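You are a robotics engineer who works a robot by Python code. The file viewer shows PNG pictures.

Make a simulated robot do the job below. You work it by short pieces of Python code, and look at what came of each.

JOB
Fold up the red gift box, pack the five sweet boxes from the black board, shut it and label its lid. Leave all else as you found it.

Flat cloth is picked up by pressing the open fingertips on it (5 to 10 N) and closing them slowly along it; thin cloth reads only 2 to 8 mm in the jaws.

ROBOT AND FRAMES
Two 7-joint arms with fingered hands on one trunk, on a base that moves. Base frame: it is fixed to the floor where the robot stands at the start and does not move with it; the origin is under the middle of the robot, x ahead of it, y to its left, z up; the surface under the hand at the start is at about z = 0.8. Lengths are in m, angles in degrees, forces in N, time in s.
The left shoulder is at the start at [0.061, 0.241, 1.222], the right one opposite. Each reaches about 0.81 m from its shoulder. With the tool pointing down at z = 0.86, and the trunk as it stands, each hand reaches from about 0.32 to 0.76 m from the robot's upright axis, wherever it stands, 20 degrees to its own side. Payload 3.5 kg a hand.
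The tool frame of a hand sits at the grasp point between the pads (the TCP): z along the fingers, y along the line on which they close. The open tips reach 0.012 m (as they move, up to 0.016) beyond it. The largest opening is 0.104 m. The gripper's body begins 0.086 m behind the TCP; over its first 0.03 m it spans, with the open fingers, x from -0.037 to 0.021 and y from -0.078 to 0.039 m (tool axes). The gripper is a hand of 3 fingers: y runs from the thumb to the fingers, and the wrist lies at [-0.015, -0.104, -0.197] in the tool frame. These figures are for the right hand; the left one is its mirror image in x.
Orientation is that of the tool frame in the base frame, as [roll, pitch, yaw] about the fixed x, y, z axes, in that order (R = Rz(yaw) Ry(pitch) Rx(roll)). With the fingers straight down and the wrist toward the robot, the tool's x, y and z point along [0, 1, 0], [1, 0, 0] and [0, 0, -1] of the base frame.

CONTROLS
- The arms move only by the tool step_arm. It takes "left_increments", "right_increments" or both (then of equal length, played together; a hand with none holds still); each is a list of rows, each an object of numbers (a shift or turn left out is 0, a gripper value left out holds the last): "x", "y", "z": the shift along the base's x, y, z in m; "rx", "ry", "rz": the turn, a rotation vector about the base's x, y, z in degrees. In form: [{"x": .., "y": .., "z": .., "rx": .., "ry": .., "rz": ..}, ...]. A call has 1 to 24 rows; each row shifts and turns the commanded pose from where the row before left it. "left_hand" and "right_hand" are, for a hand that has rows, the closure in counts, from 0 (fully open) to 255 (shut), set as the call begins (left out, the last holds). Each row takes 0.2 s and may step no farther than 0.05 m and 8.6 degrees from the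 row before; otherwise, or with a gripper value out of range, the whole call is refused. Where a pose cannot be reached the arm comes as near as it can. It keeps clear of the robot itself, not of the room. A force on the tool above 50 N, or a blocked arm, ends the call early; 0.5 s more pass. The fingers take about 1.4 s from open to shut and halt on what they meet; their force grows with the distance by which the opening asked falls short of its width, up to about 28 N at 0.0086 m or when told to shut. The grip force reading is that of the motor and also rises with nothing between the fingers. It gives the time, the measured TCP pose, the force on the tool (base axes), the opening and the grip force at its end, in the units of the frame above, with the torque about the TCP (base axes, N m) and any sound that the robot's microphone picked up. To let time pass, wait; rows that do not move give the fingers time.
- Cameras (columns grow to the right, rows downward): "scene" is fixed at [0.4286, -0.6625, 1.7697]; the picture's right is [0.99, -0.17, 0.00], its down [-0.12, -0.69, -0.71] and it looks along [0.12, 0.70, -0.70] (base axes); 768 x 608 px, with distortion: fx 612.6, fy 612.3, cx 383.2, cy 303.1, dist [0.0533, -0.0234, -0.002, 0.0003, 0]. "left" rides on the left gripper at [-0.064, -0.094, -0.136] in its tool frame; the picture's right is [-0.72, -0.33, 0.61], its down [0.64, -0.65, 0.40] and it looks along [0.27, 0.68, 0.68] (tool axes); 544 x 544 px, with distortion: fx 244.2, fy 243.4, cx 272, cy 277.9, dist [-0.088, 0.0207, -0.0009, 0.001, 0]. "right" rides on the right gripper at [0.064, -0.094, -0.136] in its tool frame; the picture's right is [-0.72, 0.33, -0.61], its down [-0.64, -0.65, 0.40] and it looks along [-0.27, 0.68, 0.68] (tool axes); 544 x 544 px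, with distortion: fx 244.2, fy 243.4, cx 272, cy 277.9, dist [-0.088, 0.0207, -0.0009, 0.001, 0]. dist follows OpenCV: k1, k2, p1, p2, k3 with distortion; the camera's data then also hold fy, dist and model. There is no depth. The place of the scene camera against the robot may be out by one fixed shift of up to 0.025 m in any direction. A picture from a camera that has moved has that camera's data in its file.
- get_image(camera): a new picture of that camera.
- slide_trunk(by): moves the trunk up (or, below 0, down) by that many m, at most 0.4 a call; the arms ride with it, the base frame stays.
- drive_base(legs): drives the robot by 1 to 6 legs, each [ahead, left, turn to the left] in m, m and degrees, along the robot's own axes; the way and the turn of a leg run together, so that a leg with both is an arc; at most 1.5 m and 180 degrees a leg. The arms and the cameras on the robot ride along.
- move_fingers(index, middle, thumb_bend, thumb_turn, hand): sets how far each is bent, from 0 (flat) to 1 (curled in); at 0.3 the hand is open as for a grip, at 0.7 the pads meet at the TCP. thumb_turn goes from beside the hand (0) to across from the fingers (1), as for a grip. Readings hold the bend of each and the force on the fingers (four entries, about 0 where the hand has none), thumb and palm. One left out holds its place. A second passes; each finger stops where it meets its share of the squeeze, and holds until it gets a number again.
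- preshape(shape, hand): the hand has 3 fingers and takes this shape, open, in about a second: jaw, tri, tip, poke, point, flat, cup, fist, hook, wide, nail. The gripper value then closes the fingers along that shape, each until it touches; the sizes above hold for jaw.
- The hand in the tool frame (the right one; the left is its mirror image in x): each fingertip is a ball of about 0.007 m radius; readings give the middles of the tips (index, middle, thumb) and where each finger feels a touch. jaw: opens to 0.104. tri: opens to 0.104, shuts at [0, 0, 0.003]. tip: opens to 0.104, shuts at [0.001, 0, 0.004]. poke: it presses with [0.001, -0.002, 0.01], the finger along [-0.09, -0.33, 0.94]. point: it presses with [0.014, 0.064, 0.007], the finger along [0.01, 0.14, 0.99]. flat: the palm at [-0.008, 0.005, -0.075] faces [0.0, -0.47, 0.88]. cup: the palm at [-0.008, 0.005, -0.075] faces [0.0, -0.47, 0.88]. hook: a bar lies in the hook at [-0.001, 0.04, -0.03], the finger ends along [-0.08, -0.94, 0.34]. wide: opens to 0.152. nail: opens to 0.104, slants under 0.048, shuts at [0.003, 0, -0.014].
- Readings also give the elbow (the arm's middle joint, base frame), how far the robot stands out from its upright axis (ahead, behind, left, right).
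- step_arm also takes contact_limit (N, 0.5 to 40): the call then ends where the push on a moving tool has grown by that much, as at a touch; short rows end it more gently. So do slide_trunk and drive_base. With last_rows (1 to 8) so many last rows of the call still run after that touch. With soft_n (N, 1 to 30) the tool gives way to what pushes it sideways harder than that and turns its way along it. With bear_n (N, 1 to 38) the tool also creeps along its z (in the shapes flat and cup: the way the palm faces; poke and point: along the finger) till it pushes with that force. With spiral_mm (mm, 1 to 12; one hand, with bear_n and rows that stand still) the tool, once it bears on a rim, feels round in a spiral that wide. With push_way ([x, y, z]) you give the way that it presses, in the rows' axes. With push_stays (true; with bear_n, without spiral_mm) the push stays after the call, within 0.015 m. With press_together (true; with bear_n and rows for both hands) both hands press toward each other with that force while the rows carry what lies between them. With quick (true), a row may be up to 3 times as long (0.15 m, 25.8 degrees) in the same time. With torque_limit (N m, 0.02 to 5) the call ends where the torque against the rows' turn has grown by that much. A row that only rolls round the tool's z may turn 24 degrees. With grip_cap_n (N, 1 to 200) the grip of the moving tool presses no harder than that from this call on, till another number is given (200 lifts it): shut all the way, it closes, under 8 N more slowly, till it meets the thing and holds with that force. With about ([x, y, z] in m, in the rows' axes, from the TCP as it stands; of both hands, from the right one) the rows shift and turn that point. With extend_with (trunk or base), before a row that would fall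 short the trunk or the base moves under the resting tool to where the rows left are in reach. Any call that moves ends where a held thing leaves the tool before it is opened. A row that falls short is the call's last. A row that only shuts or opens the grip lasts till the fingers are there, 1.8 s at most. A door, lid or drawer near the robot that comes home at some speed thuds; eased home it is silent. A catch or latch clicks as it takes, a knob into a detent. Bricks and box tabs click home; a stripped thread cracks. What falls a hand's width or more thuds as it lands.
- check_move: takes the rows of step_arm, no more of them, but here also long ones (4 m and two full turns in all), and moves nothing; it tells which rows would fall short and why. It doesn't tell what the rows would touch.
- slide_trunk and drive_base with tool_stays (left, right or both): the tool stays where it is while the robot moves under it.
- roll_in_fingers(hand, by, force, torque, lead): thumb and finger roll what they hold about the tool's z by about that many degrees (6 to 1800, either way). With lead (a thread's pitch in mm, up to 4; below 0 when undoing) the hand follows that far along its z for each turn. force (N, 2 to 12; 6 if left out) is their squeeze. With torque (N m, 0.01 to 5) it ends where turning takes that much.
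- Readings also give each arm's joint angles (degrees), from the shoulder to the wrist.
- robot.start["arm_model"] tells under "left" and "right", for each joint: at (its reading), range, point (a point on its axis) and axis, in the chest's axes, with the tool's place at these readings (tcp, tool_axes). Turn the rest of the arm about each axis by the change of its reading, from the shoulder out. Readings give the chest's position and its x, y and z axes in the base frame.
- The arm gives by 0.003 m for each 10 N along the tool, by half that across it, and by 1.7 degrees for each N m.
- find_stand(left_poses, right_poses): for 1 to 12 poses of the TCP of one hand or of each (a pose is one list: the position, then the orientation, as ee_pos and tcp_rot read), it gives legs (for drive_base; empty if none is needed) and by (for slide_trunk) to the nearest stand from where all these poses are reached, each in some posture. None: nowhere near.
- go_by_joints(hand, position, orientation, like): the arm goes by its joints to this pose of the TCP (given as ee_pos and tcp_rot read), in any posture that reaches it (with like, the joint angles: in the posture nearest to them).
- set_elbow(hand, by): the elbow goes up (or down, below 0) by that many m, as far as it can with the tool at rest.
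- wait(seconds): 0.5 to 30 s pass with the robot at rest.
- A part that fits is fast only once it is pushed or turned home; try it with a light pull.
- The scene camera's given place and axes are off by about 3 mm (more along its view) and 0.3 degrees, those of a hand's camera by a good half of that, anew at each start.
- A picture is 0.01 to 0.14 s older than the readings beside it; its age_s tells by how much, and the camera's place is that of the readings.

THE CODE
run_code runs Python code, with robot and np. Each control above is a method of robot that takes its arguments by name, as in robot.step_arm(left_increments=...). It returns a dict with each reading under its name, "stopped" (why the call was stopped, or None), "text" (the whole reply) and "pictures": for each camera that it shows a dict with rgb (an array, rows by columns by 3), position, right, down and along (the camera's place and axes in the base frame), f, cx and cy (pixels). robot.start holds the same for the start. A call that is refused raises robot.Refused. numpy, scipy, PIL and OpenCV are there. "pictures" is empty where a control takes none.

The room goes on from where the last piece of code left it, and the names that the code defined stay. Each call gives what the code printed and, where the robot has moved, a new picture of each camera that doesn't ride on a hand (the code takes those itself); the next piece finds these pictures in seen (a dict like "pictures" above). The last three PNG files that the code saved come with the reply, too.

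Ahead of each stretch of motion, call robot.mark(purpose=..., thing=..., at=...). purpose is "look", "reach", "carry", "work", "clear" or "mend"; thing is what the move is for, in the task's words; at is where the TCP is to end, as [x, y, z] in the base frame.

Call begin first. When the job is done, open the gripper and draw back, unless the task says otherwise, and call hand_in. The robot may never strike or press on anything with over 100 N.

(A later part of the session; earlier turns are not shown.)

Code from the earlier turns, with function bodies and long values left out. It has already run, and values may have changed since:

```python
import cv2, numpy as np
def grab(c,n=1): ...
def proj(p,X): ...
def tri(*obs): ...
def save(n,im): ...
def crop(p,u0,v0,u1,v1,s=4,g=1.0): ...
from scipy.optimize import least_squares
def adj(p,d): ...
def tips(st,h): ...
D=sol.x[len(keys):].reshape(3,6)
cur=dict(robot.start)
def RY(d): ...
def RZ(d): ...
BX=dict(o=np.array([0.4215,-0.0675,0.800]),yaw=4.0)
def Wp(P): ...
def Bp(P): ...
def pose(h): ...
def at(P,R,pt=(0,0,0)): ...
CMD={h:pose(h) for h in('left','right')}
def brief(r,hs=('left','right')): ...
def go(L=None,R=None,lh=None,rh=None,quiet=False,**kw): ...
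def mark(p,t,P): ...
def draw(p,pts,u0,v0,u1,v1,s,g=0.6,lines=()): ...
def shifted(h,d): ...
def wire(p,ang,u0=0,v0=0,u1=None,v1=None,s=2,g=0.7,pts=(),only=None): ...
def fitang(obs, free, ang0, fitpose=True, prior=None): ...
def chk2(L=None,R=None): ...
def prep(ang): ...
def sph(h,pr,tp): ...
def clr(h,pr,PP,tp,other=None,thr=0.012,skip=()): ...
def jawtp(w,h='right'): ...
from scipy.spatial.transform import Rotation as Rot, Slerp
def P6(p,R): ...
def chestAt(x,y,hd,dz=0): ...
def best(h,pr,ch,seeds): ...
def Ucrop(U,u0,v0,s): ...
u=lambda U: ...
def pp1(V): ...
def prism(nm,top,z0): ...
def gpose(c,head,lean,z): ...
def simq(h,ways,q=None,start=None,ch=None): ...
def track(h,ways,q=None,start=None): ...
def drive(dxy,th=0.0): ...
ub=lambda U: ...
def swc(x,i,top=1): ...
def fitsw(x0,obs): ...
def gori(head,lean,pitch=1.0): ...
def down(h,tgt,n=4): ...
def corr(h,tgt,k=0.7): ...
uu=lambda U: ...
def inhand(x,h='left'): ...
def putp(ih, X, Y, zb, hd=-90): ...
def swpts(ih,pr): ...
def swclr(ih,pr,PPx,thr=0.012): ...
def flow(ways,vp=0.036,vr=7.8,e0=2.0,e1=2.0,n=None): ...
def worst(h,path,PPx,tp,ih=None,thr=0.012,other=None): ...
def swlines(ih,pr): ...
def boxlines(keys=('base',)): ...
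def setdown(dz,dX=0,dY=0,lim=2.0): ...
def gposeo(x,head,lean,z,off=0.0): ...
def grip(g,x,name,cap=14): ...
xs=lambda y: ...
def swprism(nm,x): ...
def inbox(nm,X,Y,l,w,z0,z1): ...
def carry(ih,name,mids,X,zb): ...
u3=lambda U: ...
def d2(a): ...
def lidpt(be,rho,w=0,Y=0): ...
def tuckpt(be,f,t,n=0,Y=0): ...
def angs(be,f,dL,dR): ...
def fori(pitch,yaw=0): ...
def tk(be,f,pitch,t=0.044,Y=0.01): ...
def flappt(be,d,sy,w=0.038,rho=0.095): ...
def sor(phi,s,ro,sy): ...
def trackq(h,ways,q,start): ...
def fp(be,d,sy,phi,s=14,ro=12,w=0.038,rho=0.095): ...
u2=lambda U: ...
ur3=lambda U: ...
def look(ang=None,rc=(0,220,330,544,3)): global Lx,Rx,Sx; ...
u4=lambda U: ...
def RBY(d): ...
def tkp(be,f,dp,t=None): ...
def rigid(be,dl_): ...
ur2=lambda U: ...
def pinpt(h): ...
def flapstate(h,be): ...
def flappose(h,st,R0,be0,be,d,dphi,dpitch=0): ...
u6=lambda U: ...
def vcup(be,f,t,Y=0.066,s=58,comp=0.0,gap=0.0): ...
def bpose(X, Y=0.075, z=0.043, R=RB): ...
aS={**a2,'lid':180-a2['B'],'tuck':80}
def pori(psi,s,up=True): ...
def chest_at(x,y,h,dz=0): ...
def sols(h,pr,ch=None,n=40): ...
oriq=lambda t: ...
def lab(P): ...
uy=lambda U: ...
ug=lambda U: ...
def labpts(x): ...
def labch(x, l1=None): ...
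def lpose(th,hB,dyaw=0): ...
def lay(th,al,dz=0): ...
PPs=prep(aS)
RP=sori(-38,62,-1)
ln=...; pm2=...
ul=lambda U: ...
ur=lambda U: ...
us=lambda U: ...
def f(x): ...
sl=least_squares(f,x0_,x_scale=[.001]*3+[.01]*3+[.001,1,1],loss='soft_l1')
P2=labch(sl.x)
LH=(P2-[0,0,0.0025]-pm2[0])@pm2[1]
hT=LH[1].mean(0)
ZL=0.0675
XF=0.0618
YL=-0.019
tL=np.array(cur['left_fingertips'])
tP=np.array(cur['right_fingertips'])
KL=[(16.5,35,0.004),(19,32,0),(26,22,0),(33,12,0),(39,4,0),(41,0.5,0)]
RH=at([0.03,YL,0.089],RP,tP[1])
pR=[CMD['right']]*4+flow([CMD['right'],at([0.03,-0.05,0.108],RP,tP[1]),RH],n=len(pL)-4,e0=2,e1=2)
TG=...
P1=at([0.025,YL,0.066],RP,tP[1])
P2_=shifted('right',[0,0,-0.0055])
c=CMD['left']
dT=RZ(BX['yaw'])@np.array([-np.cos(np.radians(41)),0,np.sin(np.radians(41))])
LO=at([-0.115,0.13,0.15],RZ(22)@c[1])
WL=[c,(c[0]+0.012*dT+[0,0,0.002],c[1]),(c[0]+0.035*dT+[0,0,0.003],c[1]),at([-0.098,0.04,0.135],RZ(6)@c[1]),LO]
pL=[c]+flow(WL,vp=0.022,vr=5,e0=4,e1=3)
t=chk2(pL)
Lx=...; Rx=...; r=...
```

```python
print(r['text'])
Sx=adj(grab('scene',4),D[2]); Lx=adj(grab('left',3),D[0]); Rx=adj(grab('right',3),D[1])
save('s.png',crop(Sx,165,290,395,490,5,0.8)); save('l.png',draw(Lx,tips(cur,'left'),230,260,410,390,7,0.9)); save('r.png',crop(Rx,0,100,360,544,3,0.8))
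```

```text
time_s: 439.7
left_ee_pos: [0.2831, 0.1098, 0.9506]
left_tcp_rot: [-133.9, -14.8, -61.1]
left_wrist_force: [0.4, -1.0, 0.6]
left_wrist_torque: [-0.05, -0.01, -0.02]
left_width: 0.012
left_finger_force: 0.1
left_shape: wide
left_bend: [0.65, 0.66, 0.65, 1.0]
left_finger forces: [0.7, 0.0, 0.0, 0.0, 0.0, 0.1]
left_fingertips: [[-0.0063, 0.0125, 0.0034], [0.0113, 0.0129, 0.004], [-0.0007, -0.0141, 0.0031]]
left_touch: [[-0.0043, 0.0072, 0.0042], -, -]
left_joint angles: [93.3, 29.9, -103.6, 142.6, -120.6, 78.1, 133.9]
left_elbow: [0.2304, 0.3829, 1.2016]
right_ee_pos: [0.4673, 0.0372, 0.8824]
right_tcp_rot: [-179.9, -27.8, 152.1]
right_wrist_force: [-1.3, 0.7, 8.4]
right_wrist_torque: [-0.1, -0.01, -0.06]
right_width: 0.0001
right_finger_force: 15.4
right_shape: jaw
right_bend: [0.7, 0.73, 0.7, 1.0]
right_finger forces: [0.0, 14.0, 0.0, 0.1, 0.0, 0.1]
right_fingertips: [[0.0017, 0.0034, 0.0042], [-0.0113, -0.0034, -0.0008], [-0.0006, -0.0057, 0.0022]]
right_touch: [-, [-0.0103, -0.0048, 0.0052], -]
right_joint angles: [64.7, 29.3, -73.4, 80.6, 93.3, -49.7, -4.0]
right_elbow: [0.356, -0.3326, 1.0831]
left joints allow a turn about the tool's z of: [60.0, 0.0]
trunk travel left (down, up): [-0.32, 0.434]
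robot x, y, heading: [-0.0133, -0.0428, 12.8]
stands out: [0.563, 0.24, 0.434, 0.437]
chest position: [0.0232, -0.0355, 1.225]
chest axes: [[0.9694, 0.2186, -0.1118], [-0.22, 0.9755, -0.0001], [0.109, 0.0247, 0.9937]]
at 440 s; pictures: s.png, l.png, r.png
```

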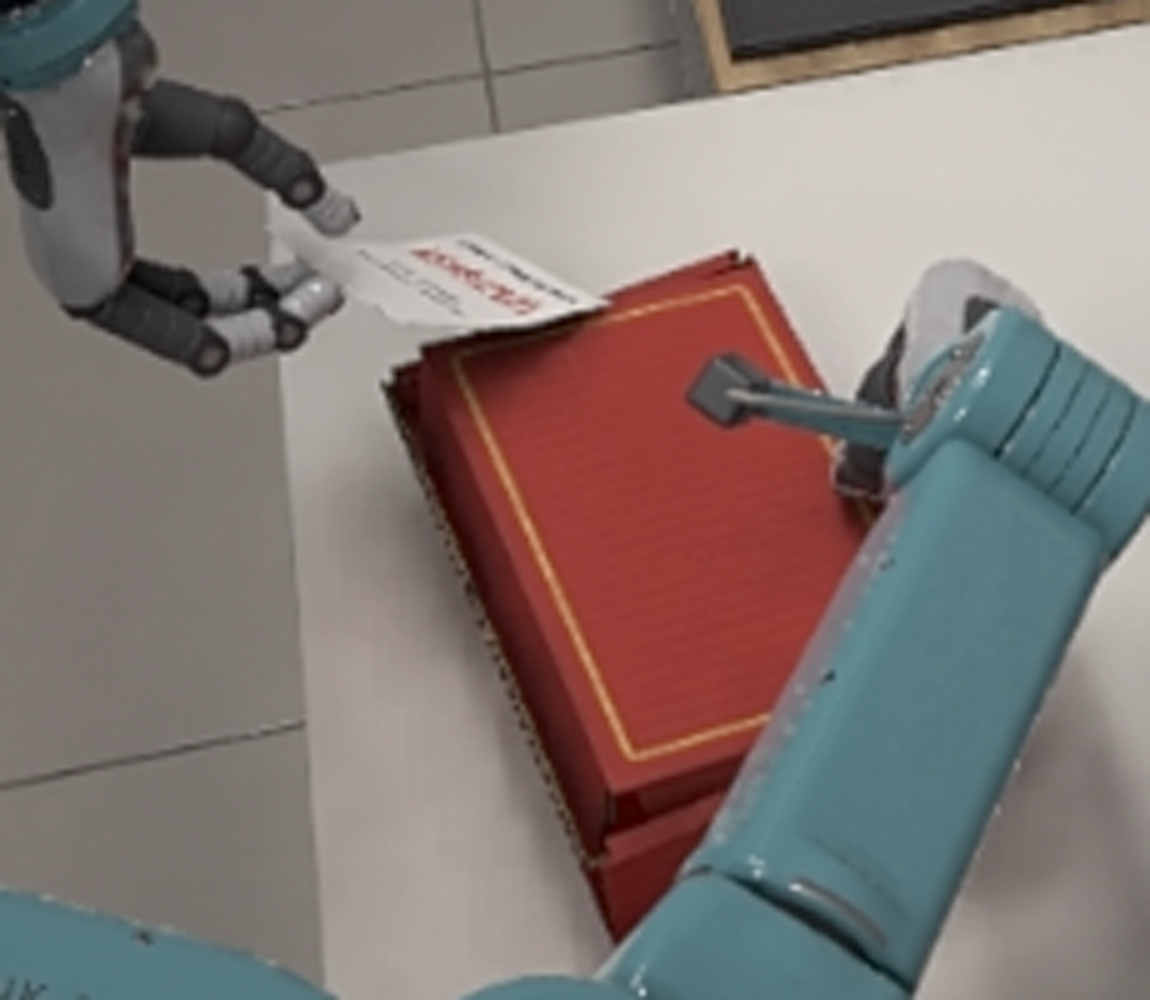

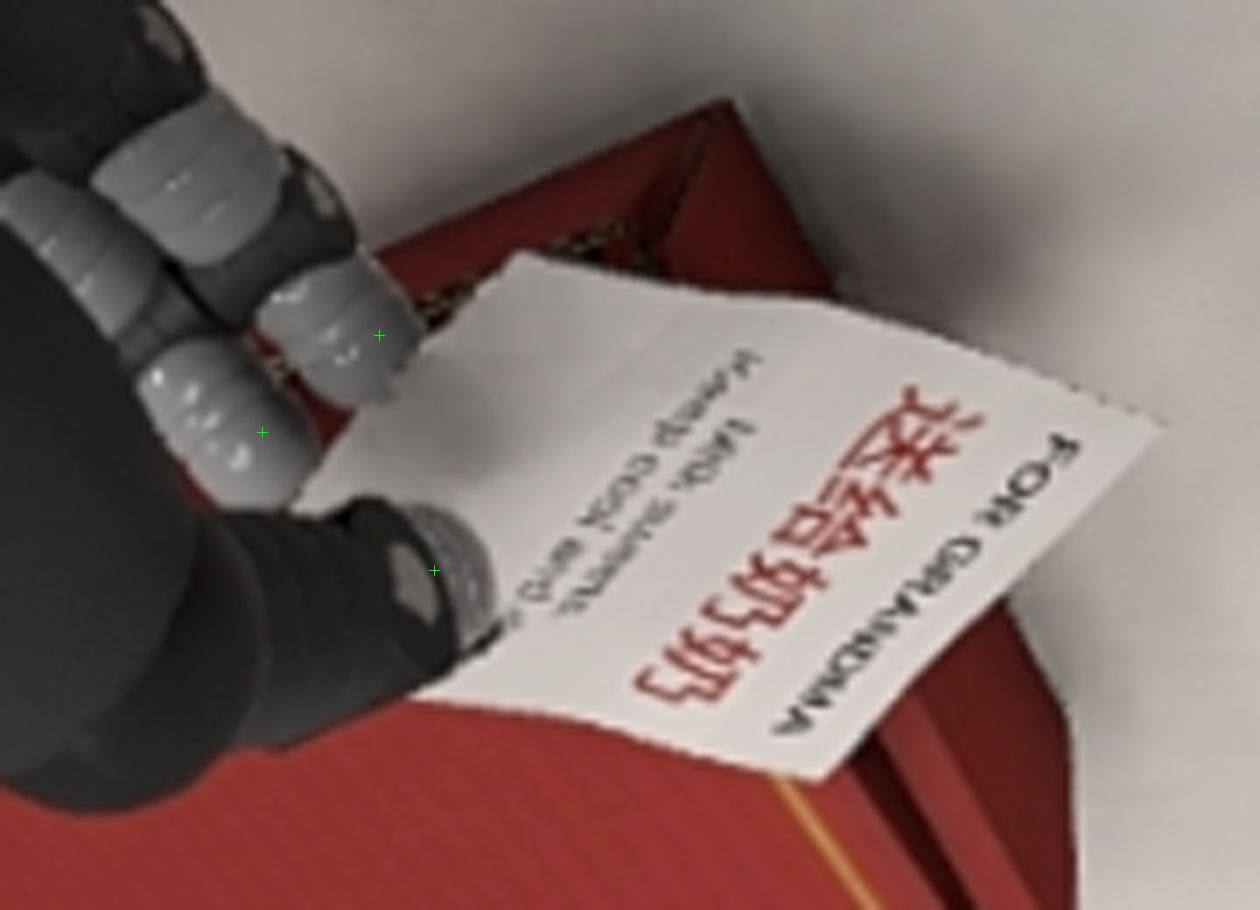

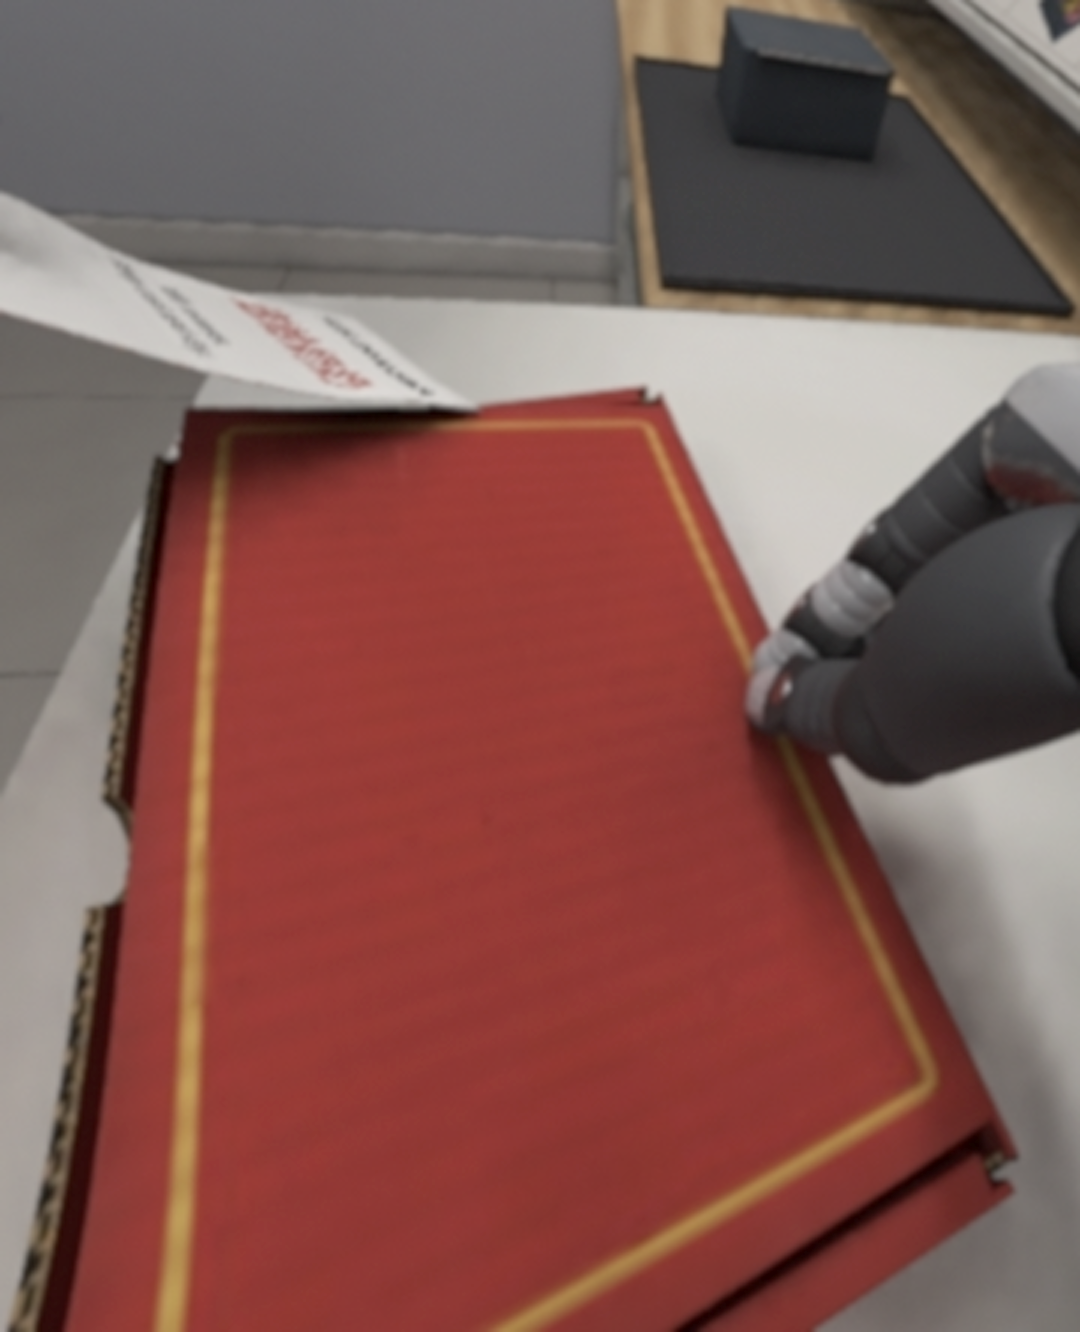

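```python
us=lambda U:Ucrop(U,165,290,5); ul=lambda U:Ucrop(U,230,260,7); ur=lambda U:Ucrop(U,0,100,3); ul3=lambda U:Ucrop(U,150,150,3)
BXold=dict(BX); BX['o']=Wp([-0.037,0.005,0]); BX['yaw']-=12
obs=[(Sx,'B',1,us((752,258))),(Sx,'F',1,us((385,385))),(Sx,'F',2,us((592,865))),(Sx,'lid',1,us((420,346))),(Sx,'lid',2,us((612,795))),
(Rx,'lid',1,ur((187,409))),(Rx,'F',1,ur((160,458))),(Rx,'B',1,ur((660,398))),(Rx,'B',2,ur((1014,1157))),(Lx,'base',3,ul((727,98))),(Lx,'B',1,ul3((692,757))),(Lx,'B',2,ul3((260,816))),(Lx,'base',0,ul3((697,632)))]
a3,o,yaw=fitang(obs,['lid','B','F'],{**aS,'lid':85}); BX['o']=o; BX['yaw']=yaw
print('beta',180-a3['lid']-a3['B'])
for nm,ob in [('c2',[(Lx,ul((820,782))),(Rx,ur((480,410))),(Sx,us((608,301)))]),('c3',[(Lx,ul((1166,422))),(Rx,ur((347,303))),(Sx,us((470,232)))]),('c0',[(Lx,ul((520,250))),(Sx,us((275,212)))])]:
    X,res=tri(*ob); print(nm,Bp(X).round(4),res, 'tool',((X-pose('left')[0])@pose('left')[1]).round(4))
print([Bp(t).round(4) for t in tips(cur,'left')],[Bp(t).round(4) for t in tips(cur,'right')])
save('s.png',wire(Sx,a3,165,290,395,490,5,only=['lid','F','sL','sR','B','oL','oR'])); 
save('z.png',crop(Sx,205,315,295,365,13,1.3)); save('r.png',crop(Rx,0,140,180,260,7,1.2))
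```

```text
{'B': 86.3, 'lid': 84.1, 'BeL': 90.0, 'BeR': 92.0, 'dR': 88.0, 'dL': 85.5, 'tuck': 80.0, 'F': 87.8, 'FeR': 92.0, 'FeL': 90.0, 'oR': 90.0, 'iR': 180.0, 'oL': 90.0, 'iL': 180.0} [0.3982 0.0294 0.8005] 15.94 res [0.9 0.9 1.1 0.5 0.5 0.4 0.4 0.7 1.  0.9 4.2 1.2 2.8]
beta 9.568316582188459
c2 [0.0136 0.1022 0.08  ] [array([0.9, 0.9]), array([-1.7, -0.1]), array([0.4, 0.4])] tool [ 0.0106 -0.0138  0.1228]
c3 [-0.022   0.1681  0.0752] [array([1.4, 2.3]), array([-1.7,  3. ]), array([-0.3, -0.9])] tool [-0.0604 -0.0099  0.0989]
c0 [-0.0974  0.1351  0.1487] [array([3. , 4.7]), array([-1.8,  1.1])] tool [-0.0269 -0.0022 -0.0059]
[array([-0.0954,  0.1106,  0.1375]), array([-0.0913,  0.0939,  0.1413]), array([-0.0775,  0.1143,  0.1577])] [array([ 0.0685, -0.0066,  0.079 ]), array([ 0.0737, -0.0211,  0.0773]), array([ 0.0643, -0.0152,  0.0797])]
at 440 s; pictures: s.png, z.png, r.png
```

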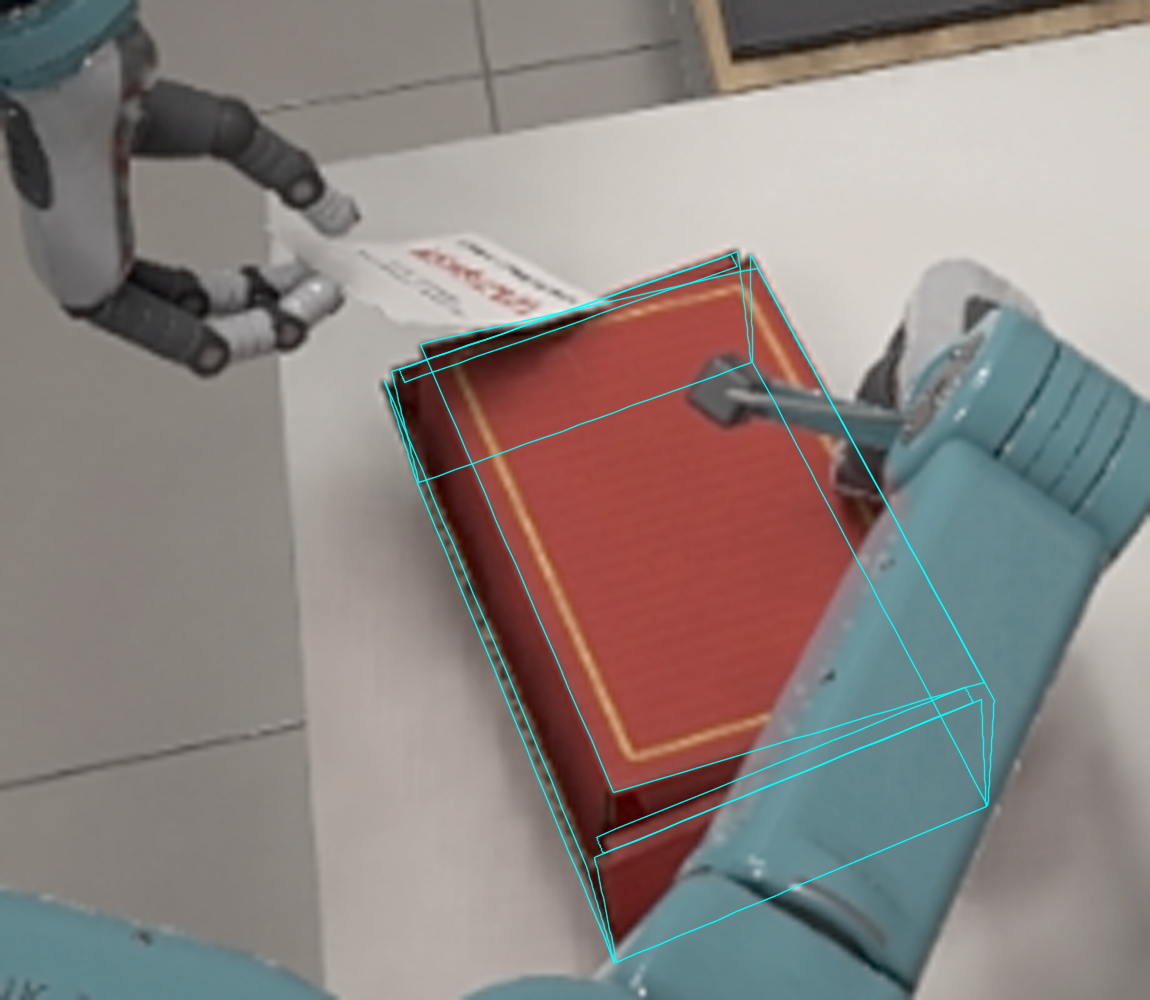

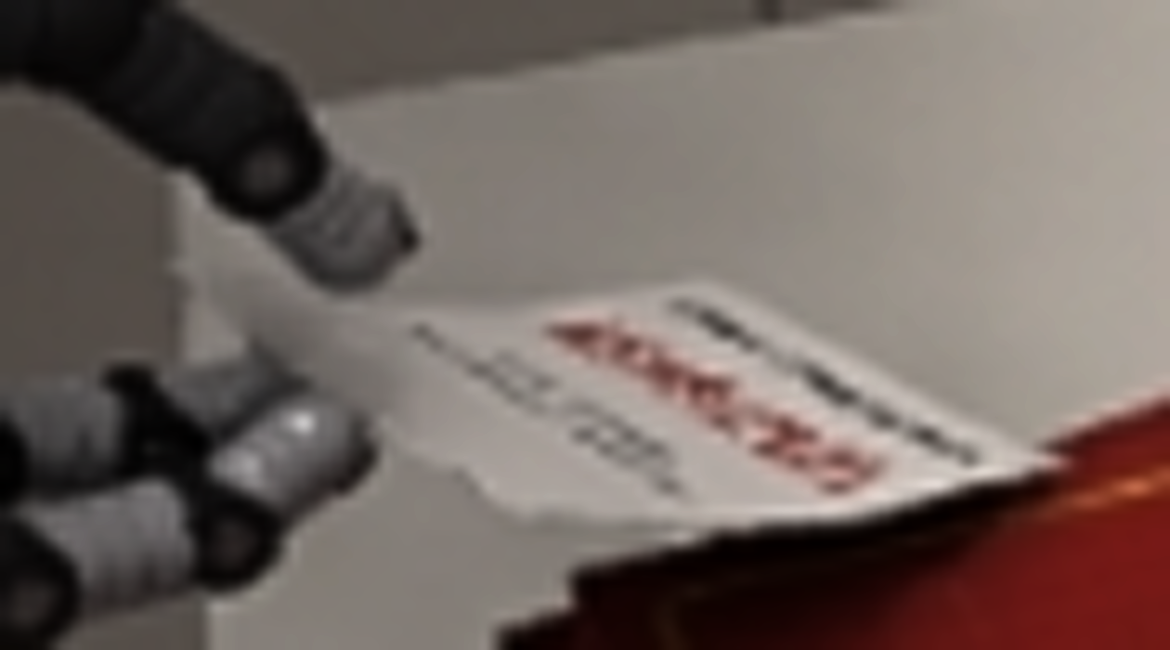

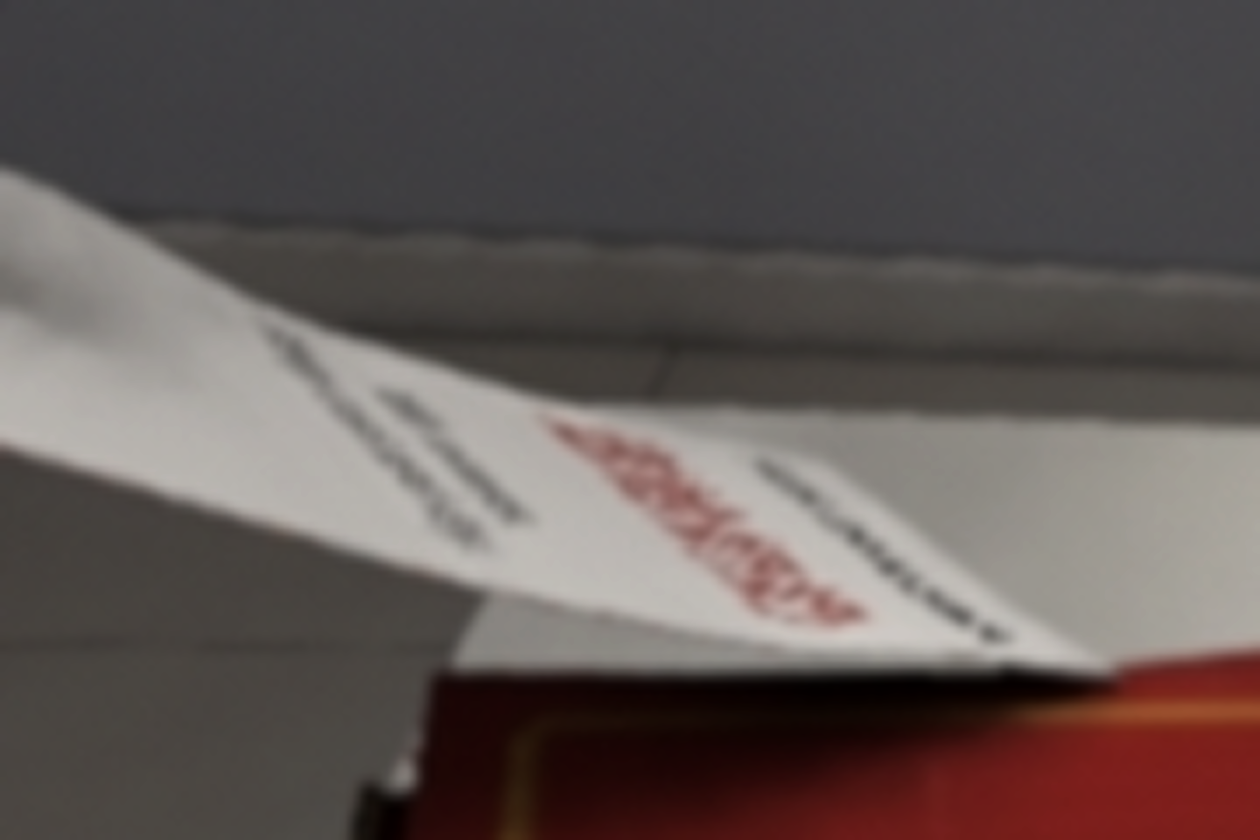

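```python
RP=CMD['right'][1]; c=CMD['right']
WR=[c,(c[0]+[0,0,0.022],RP),at([0.02,-0.055,0.105],RP,tP[1]),at([-0.027,-0.078,0.103],RP,tP[1])]
W2=[WR[-1],at([-0.030,-0.080,0.088],RP,tP[1]),at([-0.032,-0.080,0.0665],RP,tP[1])]
pR=flow(WR+W2[1:],vp=0.014,e0=2,e1=5); print(len(pR))
print(worst('right',pR[1:-6],prep(a3),tP,thr=0.012,other=sph('left',CMD['left'],np.array(cur['left_fingertips']))))
print([Bp(p[0]+p[1]@tP[1]).round(3).tolist() for p in pR])
t=chk2(R=pR); print(t)
if 'every row is in reach' in t:
    mark('mend','lid of the gift box, pressed shut again',pR[-1][0])
    r=go(R=pR); brief(r,['left']); print(cur['left_touch'],cur['right_touch'])
    Lp,Sp,Rp=Lx,Sx,Rx
    Sx=adj(grab('scene',4),D[2]); Lx=adj(grab('left',3),D[0]); Rx=adj(grab('right',3),D[1])
    save('s.png',wire(Sx,aS,165,290,395,490,5,only=['lid','F','sL','sR','B','oL','oR'])); save('l.png',draw(Lx,tips(cur,'left'),230,260,410,390,7,0.9)); save('r.png',crop(Rx,0,60,400,444,3,0.8))
```

```text
17
{'mid-B': (9, 0), 'mid-lid': (9, 0), 'thb-lid': (11, 0)}
[[0.074, -0.016, 0.072], [0.074, -0.016, 0.082], [0.072, -0.018, 0.095], [0.062, -0.025, 0.099], [0.052, -0.033, 0.102], [0.041, -0.041, 0.104], [0.03, -0.049, 0.105], [0.018, -0.056, 0.105], [0.006, -0.062, 0.105], [-0.006, -0.068, 0.105], [-0.018, -0.074, 0.104], [-0.028, -0.079, 0.1], [-0.03, -0.08, 0.088], [-0.031, -0.08, 0.079], [-0.032, -0.08, 0.072], [-0.032, -0.08, 0.068], [-0.032, -0.08, 0.066]]
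every row is in reach
right fingertips at the last pose, as now bent (base frame): [[0.38, -0.051, 0.872], [0.389, -0.062, 0.869], [0.38, -0.059, 0.872]]
right joints allow a turn about the tool's z of: [160.0, -170.0]
R B [-0.0382 -0.0752  0.0774] rot [-179.9, -27.8, 152.1] F [1.6, 1.1, 8.7] w 0.0001 gf 15.9 ff [0.1, 15.0, 0.0, 0.1, 0.0, 0.0] q [ 56  51 -74 109  87 -43   4]
   tipsB [[-0.0383, -0.0703, 0.0745], [-0.032, -0.0832, 0.0725], [-0.0425, -0.0789, 0.0752]] bend [0.7, 0.73, 0.7, 1.0] cmd-meas [-0.0004 -0.0006 -0.0033]
right joints allow a turn about the tool's z of: [160.0, -170.0]
L B [-0.0883  0.1087  0.1499] rot [-133.9, -14.8, -61.2] F [0.0, -0.2, 0.3] w 0.012 gf 0.2 ff [0.7, 0.1, 0.0, 0.0, 0.0, 0.0] q [  93   30 -104  142 -121   78  134]
   tipsB [[-0.0951, 0.1104, 0.1373], [-0.0911, 0.0937, 0.1411], [-0.0772, 0.114, 0.1575]] bend [0.65, 0.66, 0.65, 1.0] cmd-meas [0.0005 0.0015 0.0001]
[[-0.005, 0.0066, 0.0037], None, None] [None, [-0.0118, -0.0046, 0.0049], None]
at 444 s; pictures: scene, s.png, l.png, r.png
```

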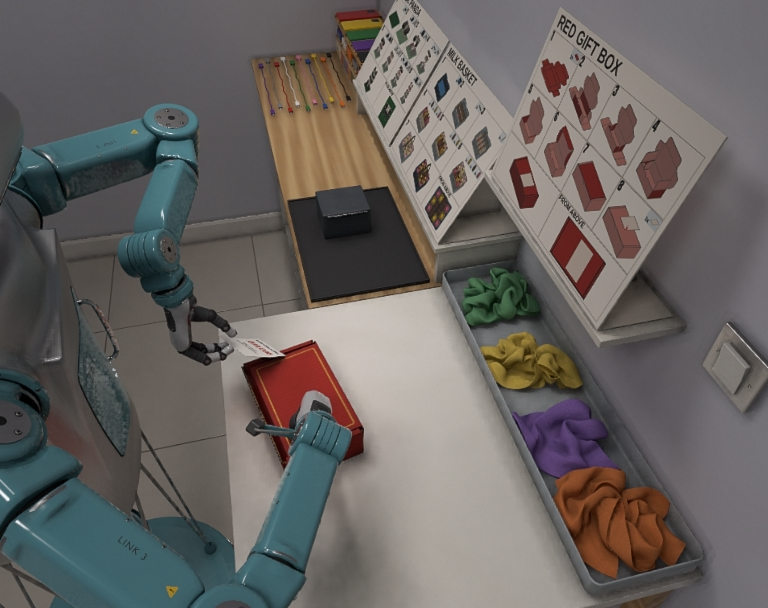

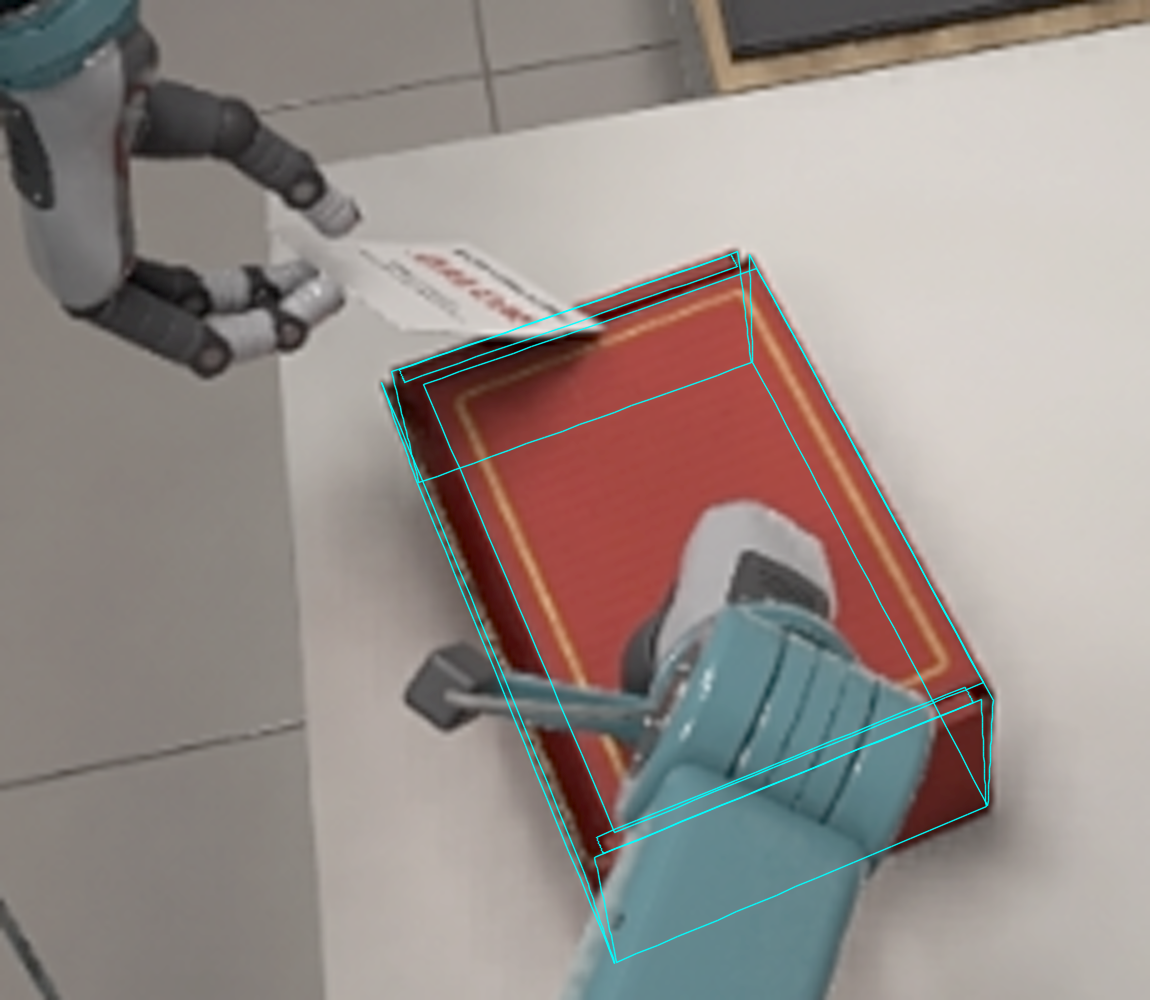

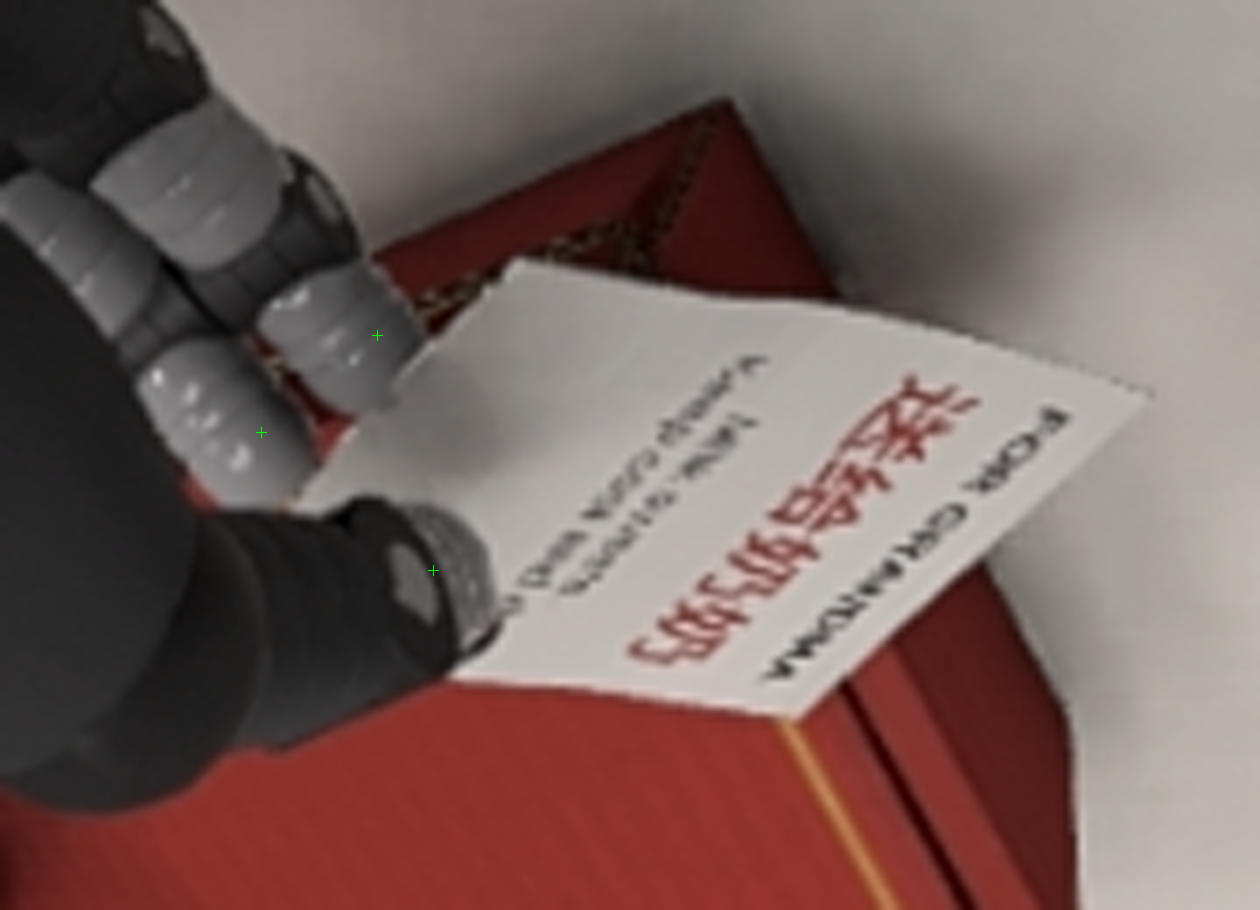

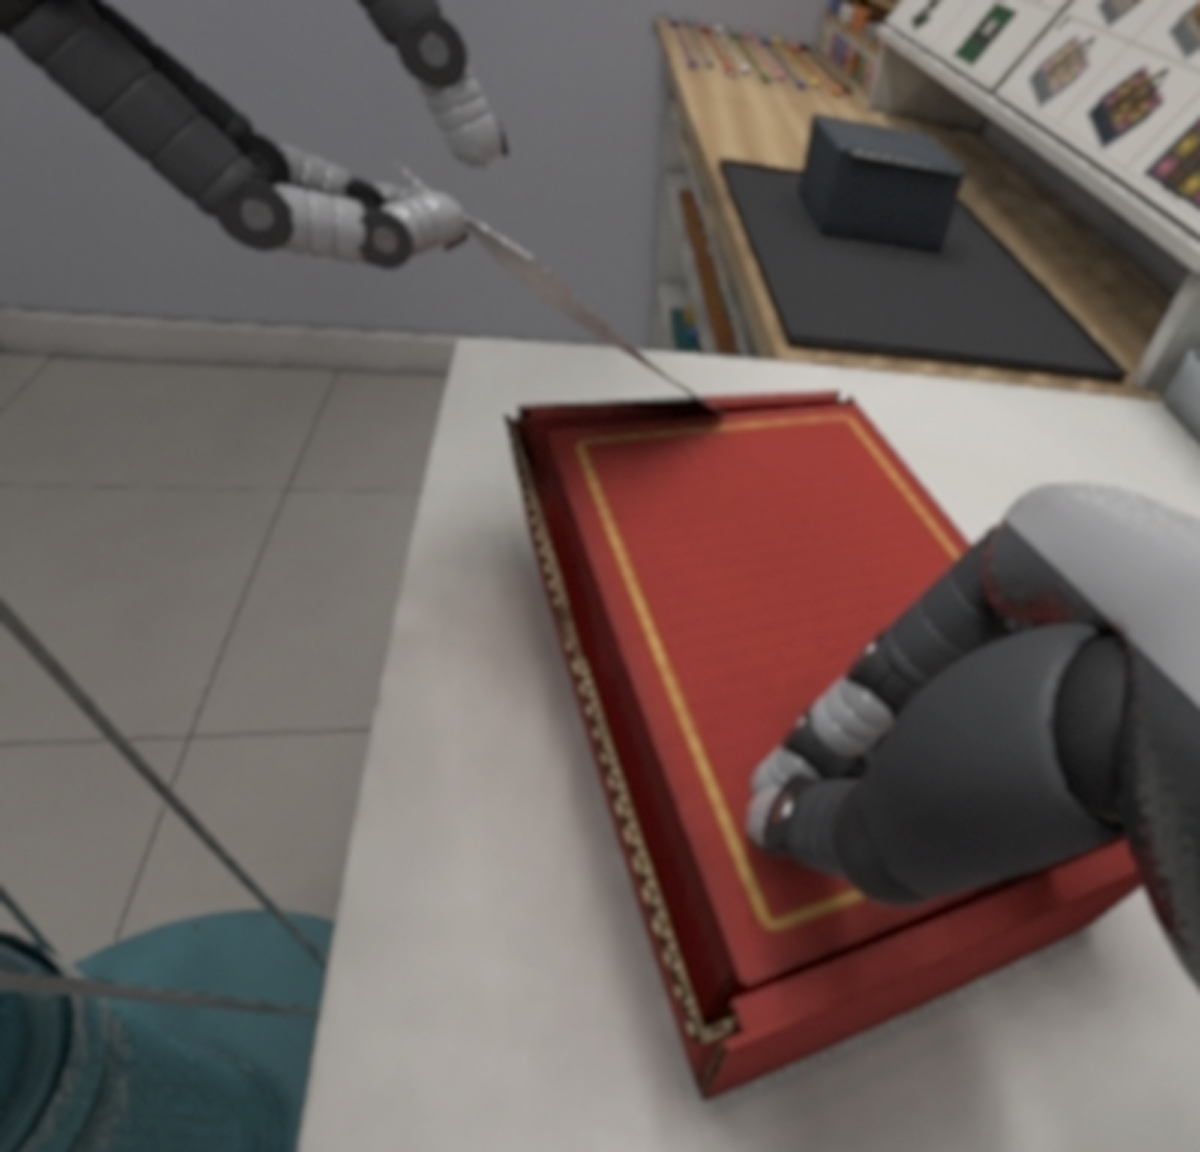

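```python
us=lambda U:Ucrop(U,165,290,5); ul=lambda U:Ucrop(U,230,260,7); ur=lambda U:Ucrop(U,0,60,3)
def labN(x):  # chain: tab 0.0375 + 4 strips
    R=Rot.from_rotvec(x[3:6]).as_matrix(); c=[np.zeros(3),np.array([0.0375,0,0])]; b=np.radians(np.cumsum(x[6:10]))
    for k in range(4): c.append(c[-1]+0.0197*np.array([np.cos(b[k]),0,-np.sin(b[k])]))
    return np.array([[x[:3]+R@(k+[0,sy*0.0385,0]) for sy in (1,-1)] for k in c])
Sx0,Lx0,Rx0=Sx,Lx,Rx
pmL=pose('left'); tc=pmL[0]+pmL[1]@np.array(cur['left_touch'][0]); print('touch',Bp(tc).round(4))
ob=[(Lx,(0,0),ul((516,256))),(Lx,(5,0),ul((1156,396))),(Lx,(5,1),ul((793,718))),(Rx,(0,0),ur((402,165))),(Rx,(0,1),ur((466,217))),(Rx,(5,1),ur((722,415))),(Sx,(5,1),us((606,327))),(Sx,(5,0),us((466,245)))]
def f(x):
    P=labN(x); return np.r_[np.concatenate([(proj(c_,P[i])-uv) for c_,i,uv in ob]),x[6:10]*0.15]
x0_=np.r_[tc,Rot.from_matrix(RZ(BX['yaw']+27)@RY(42)).as_rotvec(),0,0,0,0]
sl=least_squares(f,x0_,x_scale=[.001]*3+[.01]*3+[1]*4,loss='soft_l1'); print(sl.x.round(4),sl.fun.round(1))
P2=labN(sl.x); print([[Bp(p).round(4).tolist() for p in row] for row in P2])
Rl=Rot.from_rotvec(sl.x[3:6]); print((Rot.from_matrix(RZ(-BX['yaw']))*Rl).as_euler('xyz',degrees=True)); print('touch in label',(Rl.as_matrix().T@(tc-sl.x[:3])).round(4))
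lns=lambda P:[(P[i,j],P[i+1,j]) for i in range(len(P)-1) for j in range(2)]+[(P[i,0],P[i,1]) for i in (0,1,len(P)-1)]
save('l.png',draw(Lx,[],230,260,410,390,6,0.9,lns(P2))); save('r.png',draw(Rx,tips(cur,'left'),100,90,260,220,7,0.9,lns(P2))); save('s.png',draw(Sx,[],205,315,295,365,12,1.0,lns(P2)))
```

```text
touch [-0.0909  0.1111  0.1415]
[ 2.890e-01  1.031e-01  9.527e-01 -3.253e-01  7.330e-01  6.613e-01
 -3.000e-04 -2.000e-04 -1.000e-04 -1.000e-04] [ 0.7 -0.6  0.  -0.3 -0.8  1.7 -7.6 -6.2 20.4  1.2  0.9  0.3 -0.8  0.7
 -0.3 -0.2 -0.  -0.  -0.  -0. ]
[[[-0.1011, 0.1357, 0.1503], [-0.0683, 0.0661, 0.1541]], [[-0.0765, 0.1458, 0.1238], [-0.0438, 0.0763, 0.1276]], [[-0.0636, 0.1512, 0.1099], [-0.0309, 0.0816, 0.1137]], [[-0.0508, 0.1565, 0.096], [-0.018, 0.0869, 0.0998]], [[-0.0379, 0.1618, 0.0821], [-0.0051, 0.0922, 0.0858]], [[-0.025, 0.1671, 0.0682], [0.0078, 0.0976, 0.0719]]]
[-3.92921539 44.9251184  22.4476087 ]
touch in label [ 0.0062  0.0124 -0.008 ]
at 444 s; pictures: l.png, r.png, s.png
```

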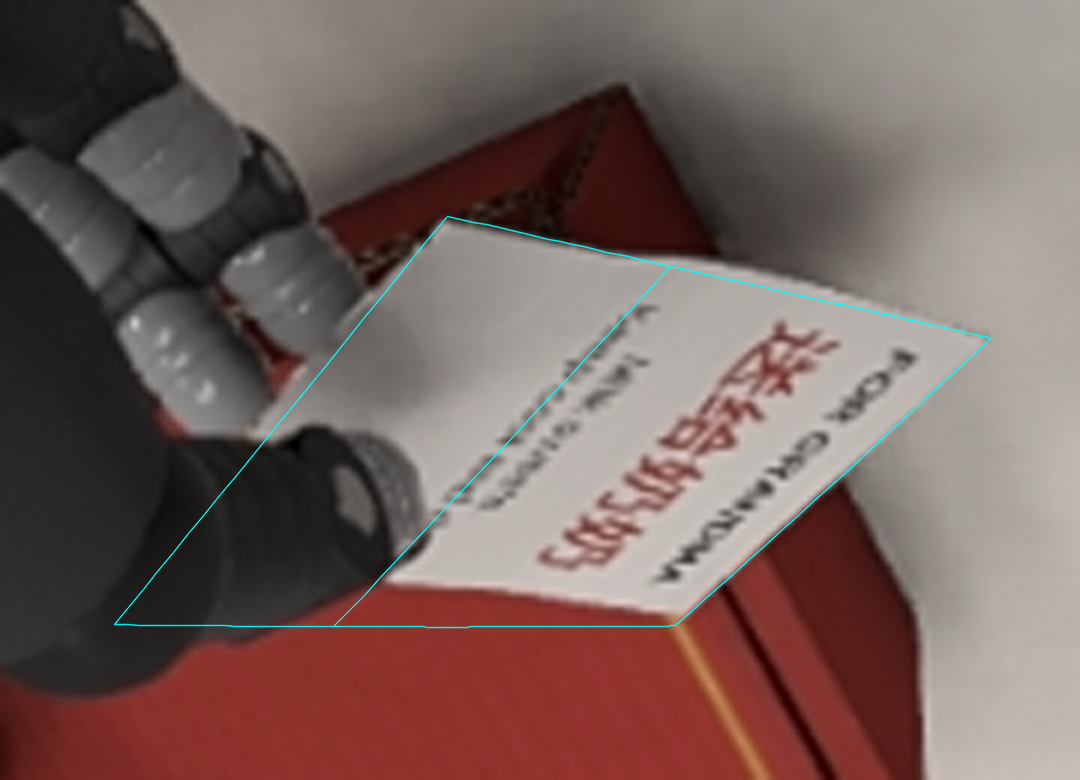

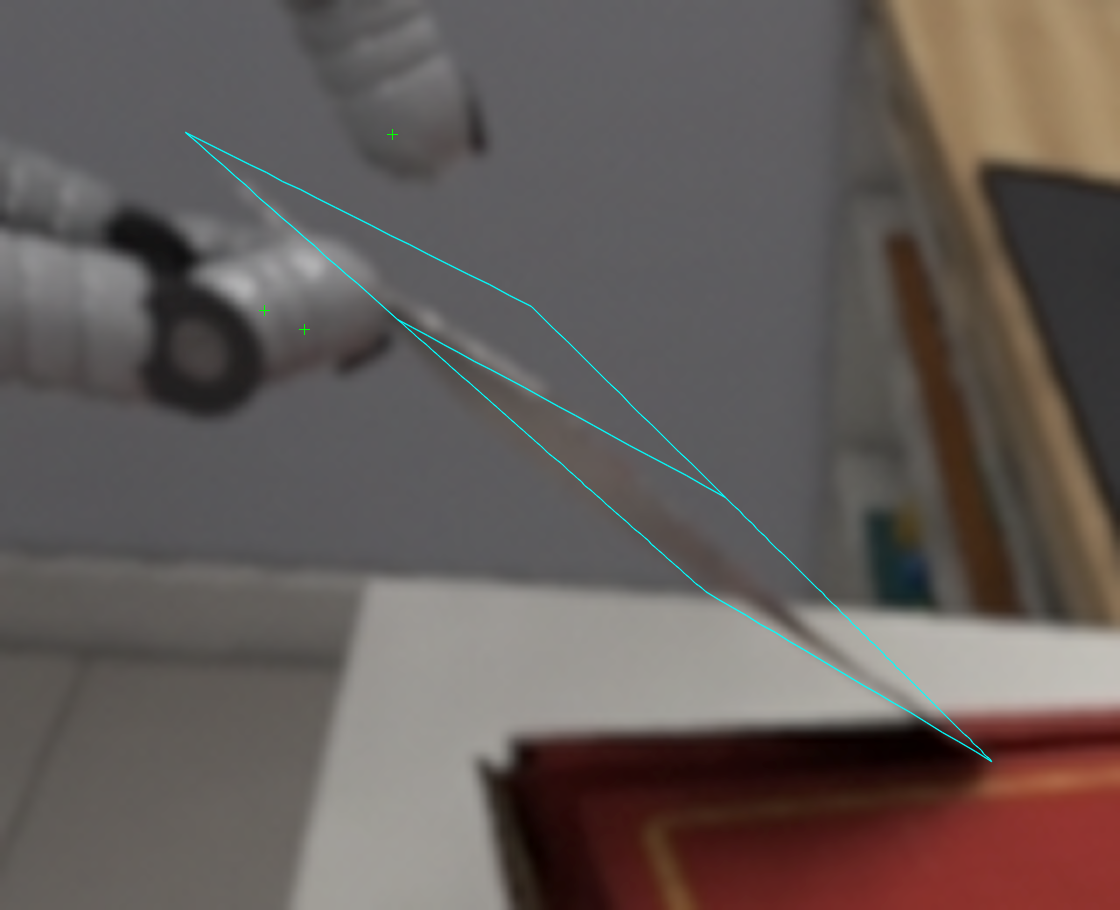

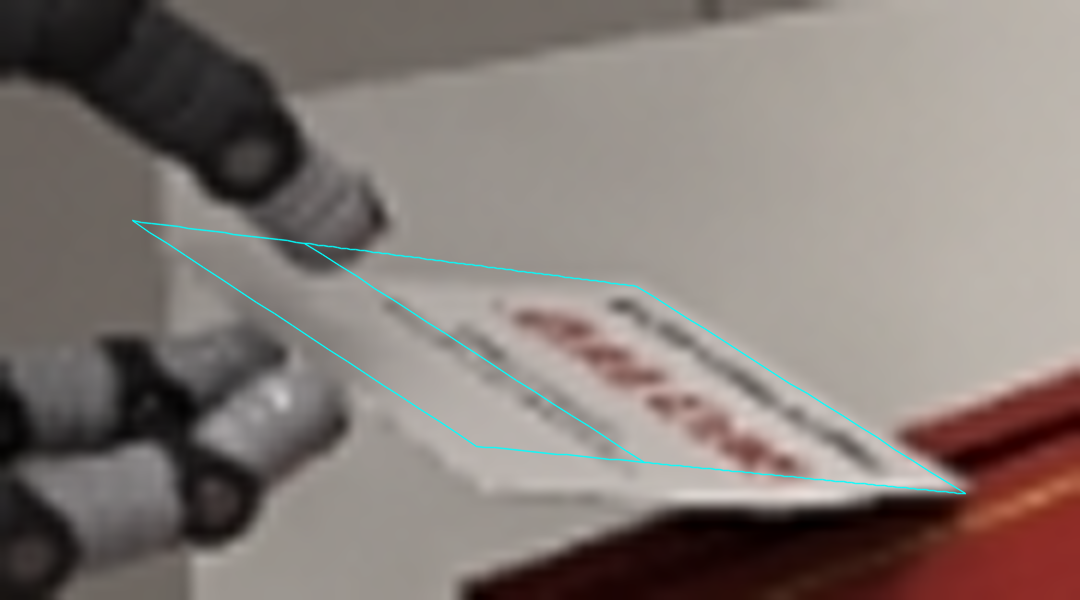

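```python
us=lambda U:Ucrop(U,205,315,12); ul=lambda U:Ucrop(U,230,260,6); ur=lambda U:Ucrop(U,100,90,7)
ob=[(Lx,(0,0),ul((443,219))),(Lx,(5,0),ul((991,339))),(Lx,(5,1),ul((680,616))),(Rx,(0,0),ur((238,180))),(Rx,(0,1),ur((547,390))),(Rx,(5,1),ur((985,757))),(Sx,(5,1),us((965,492))),(Sx,(5,0),us((630,286))),(Sx,(0,1),us((488,491))),(Lx,(1,0),ul((625,256)))]
def f(x):
    P=labN(x); R=Rot.from_rotvec(x[3:6]).as_matrix()
    return np.r_[np.concatenate([(proj(c_,P[i])-uv) for c_,i,uv in ob]),x[6:10]*0.05,500*((R.T@(tc-x[:3]))[2]+0.001)]
x0_=np.r_[tc,Rot.from_matrix(RZ(BX['yaw']+25)@RY(42)).as_rotvec(),1,1,-1,-1]
sl=least_squares(f,x0_,x_scale=[.001]*3+[.01]*3+[1]*4,loss='soft_l1',diff_step=1e-4); print(sl.x.round(4),sl.fun.round(1))
P2=labN(sl.x); print([[Bp(p).round(4).tolist() for p in row] for row in P2])
Rl=Rot.from_rotvec(sl.x[3:6]); print((Rot.from_matrix(RZ(-BX['yaw']))*Rl).as_euler('xyz',degrees=True)); print('touch in label',(Rl.as_matrix().T@(tc-sl.x[:3])).round(4))
save('l.png',draw(Lx,[tc],230,260,410,390,6,0.9,lns(P2))); save('r.png',draw(Rx,tips(cur,'left'),100,90,260,220,7,0.9,lns(P2))); save('s.png',draw(Sx,[],205,315,295,365,12,1.0,lns(P2)))
```

```text
[  0.2912   0.1005   0.9465  -0.3078   0.8054   0.6739  11.5824  -4.1591
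 -26.242  -16.1243] [-0.7 -0.1  0.2  0.3 -0.6  0.4 -4.9 -0.2  0.7 -0.   0.5  1.6 -0.1  0.6
  0.1 -0.7  1.   0.1  4.8 -1.4  0.6 -0.2 -1.3 -0.8 -1.4]
[[[-0.0998, 0.1326, 0.1458], [-0.0669, 0.063, 0.1461]], [[-0.0772, 0.1431, 0.1177], [-0.0443, 0.0735, 0.1181]], [[-0.0683, 0.1473, 0.1007], [-0.0354, 0.0777, 0.101]], [[-0.0583, 0.1519, 0.0844], [-0.0253, 0.0823, 0.0847]], [[-0.0428, 0.1592, 0.0747], [-0.0098, 0.0896, 0.075]], [[-0.0254, 0.1674, 0.0701], [0.0075, 0.0978, 0.0704]]]
[-0.39814591 48.39739961 25.01367546]
touch in label [ 0.0025  0.0153 -0.0037]
at 444 s; pictures: l.png, r.png, s.png
```

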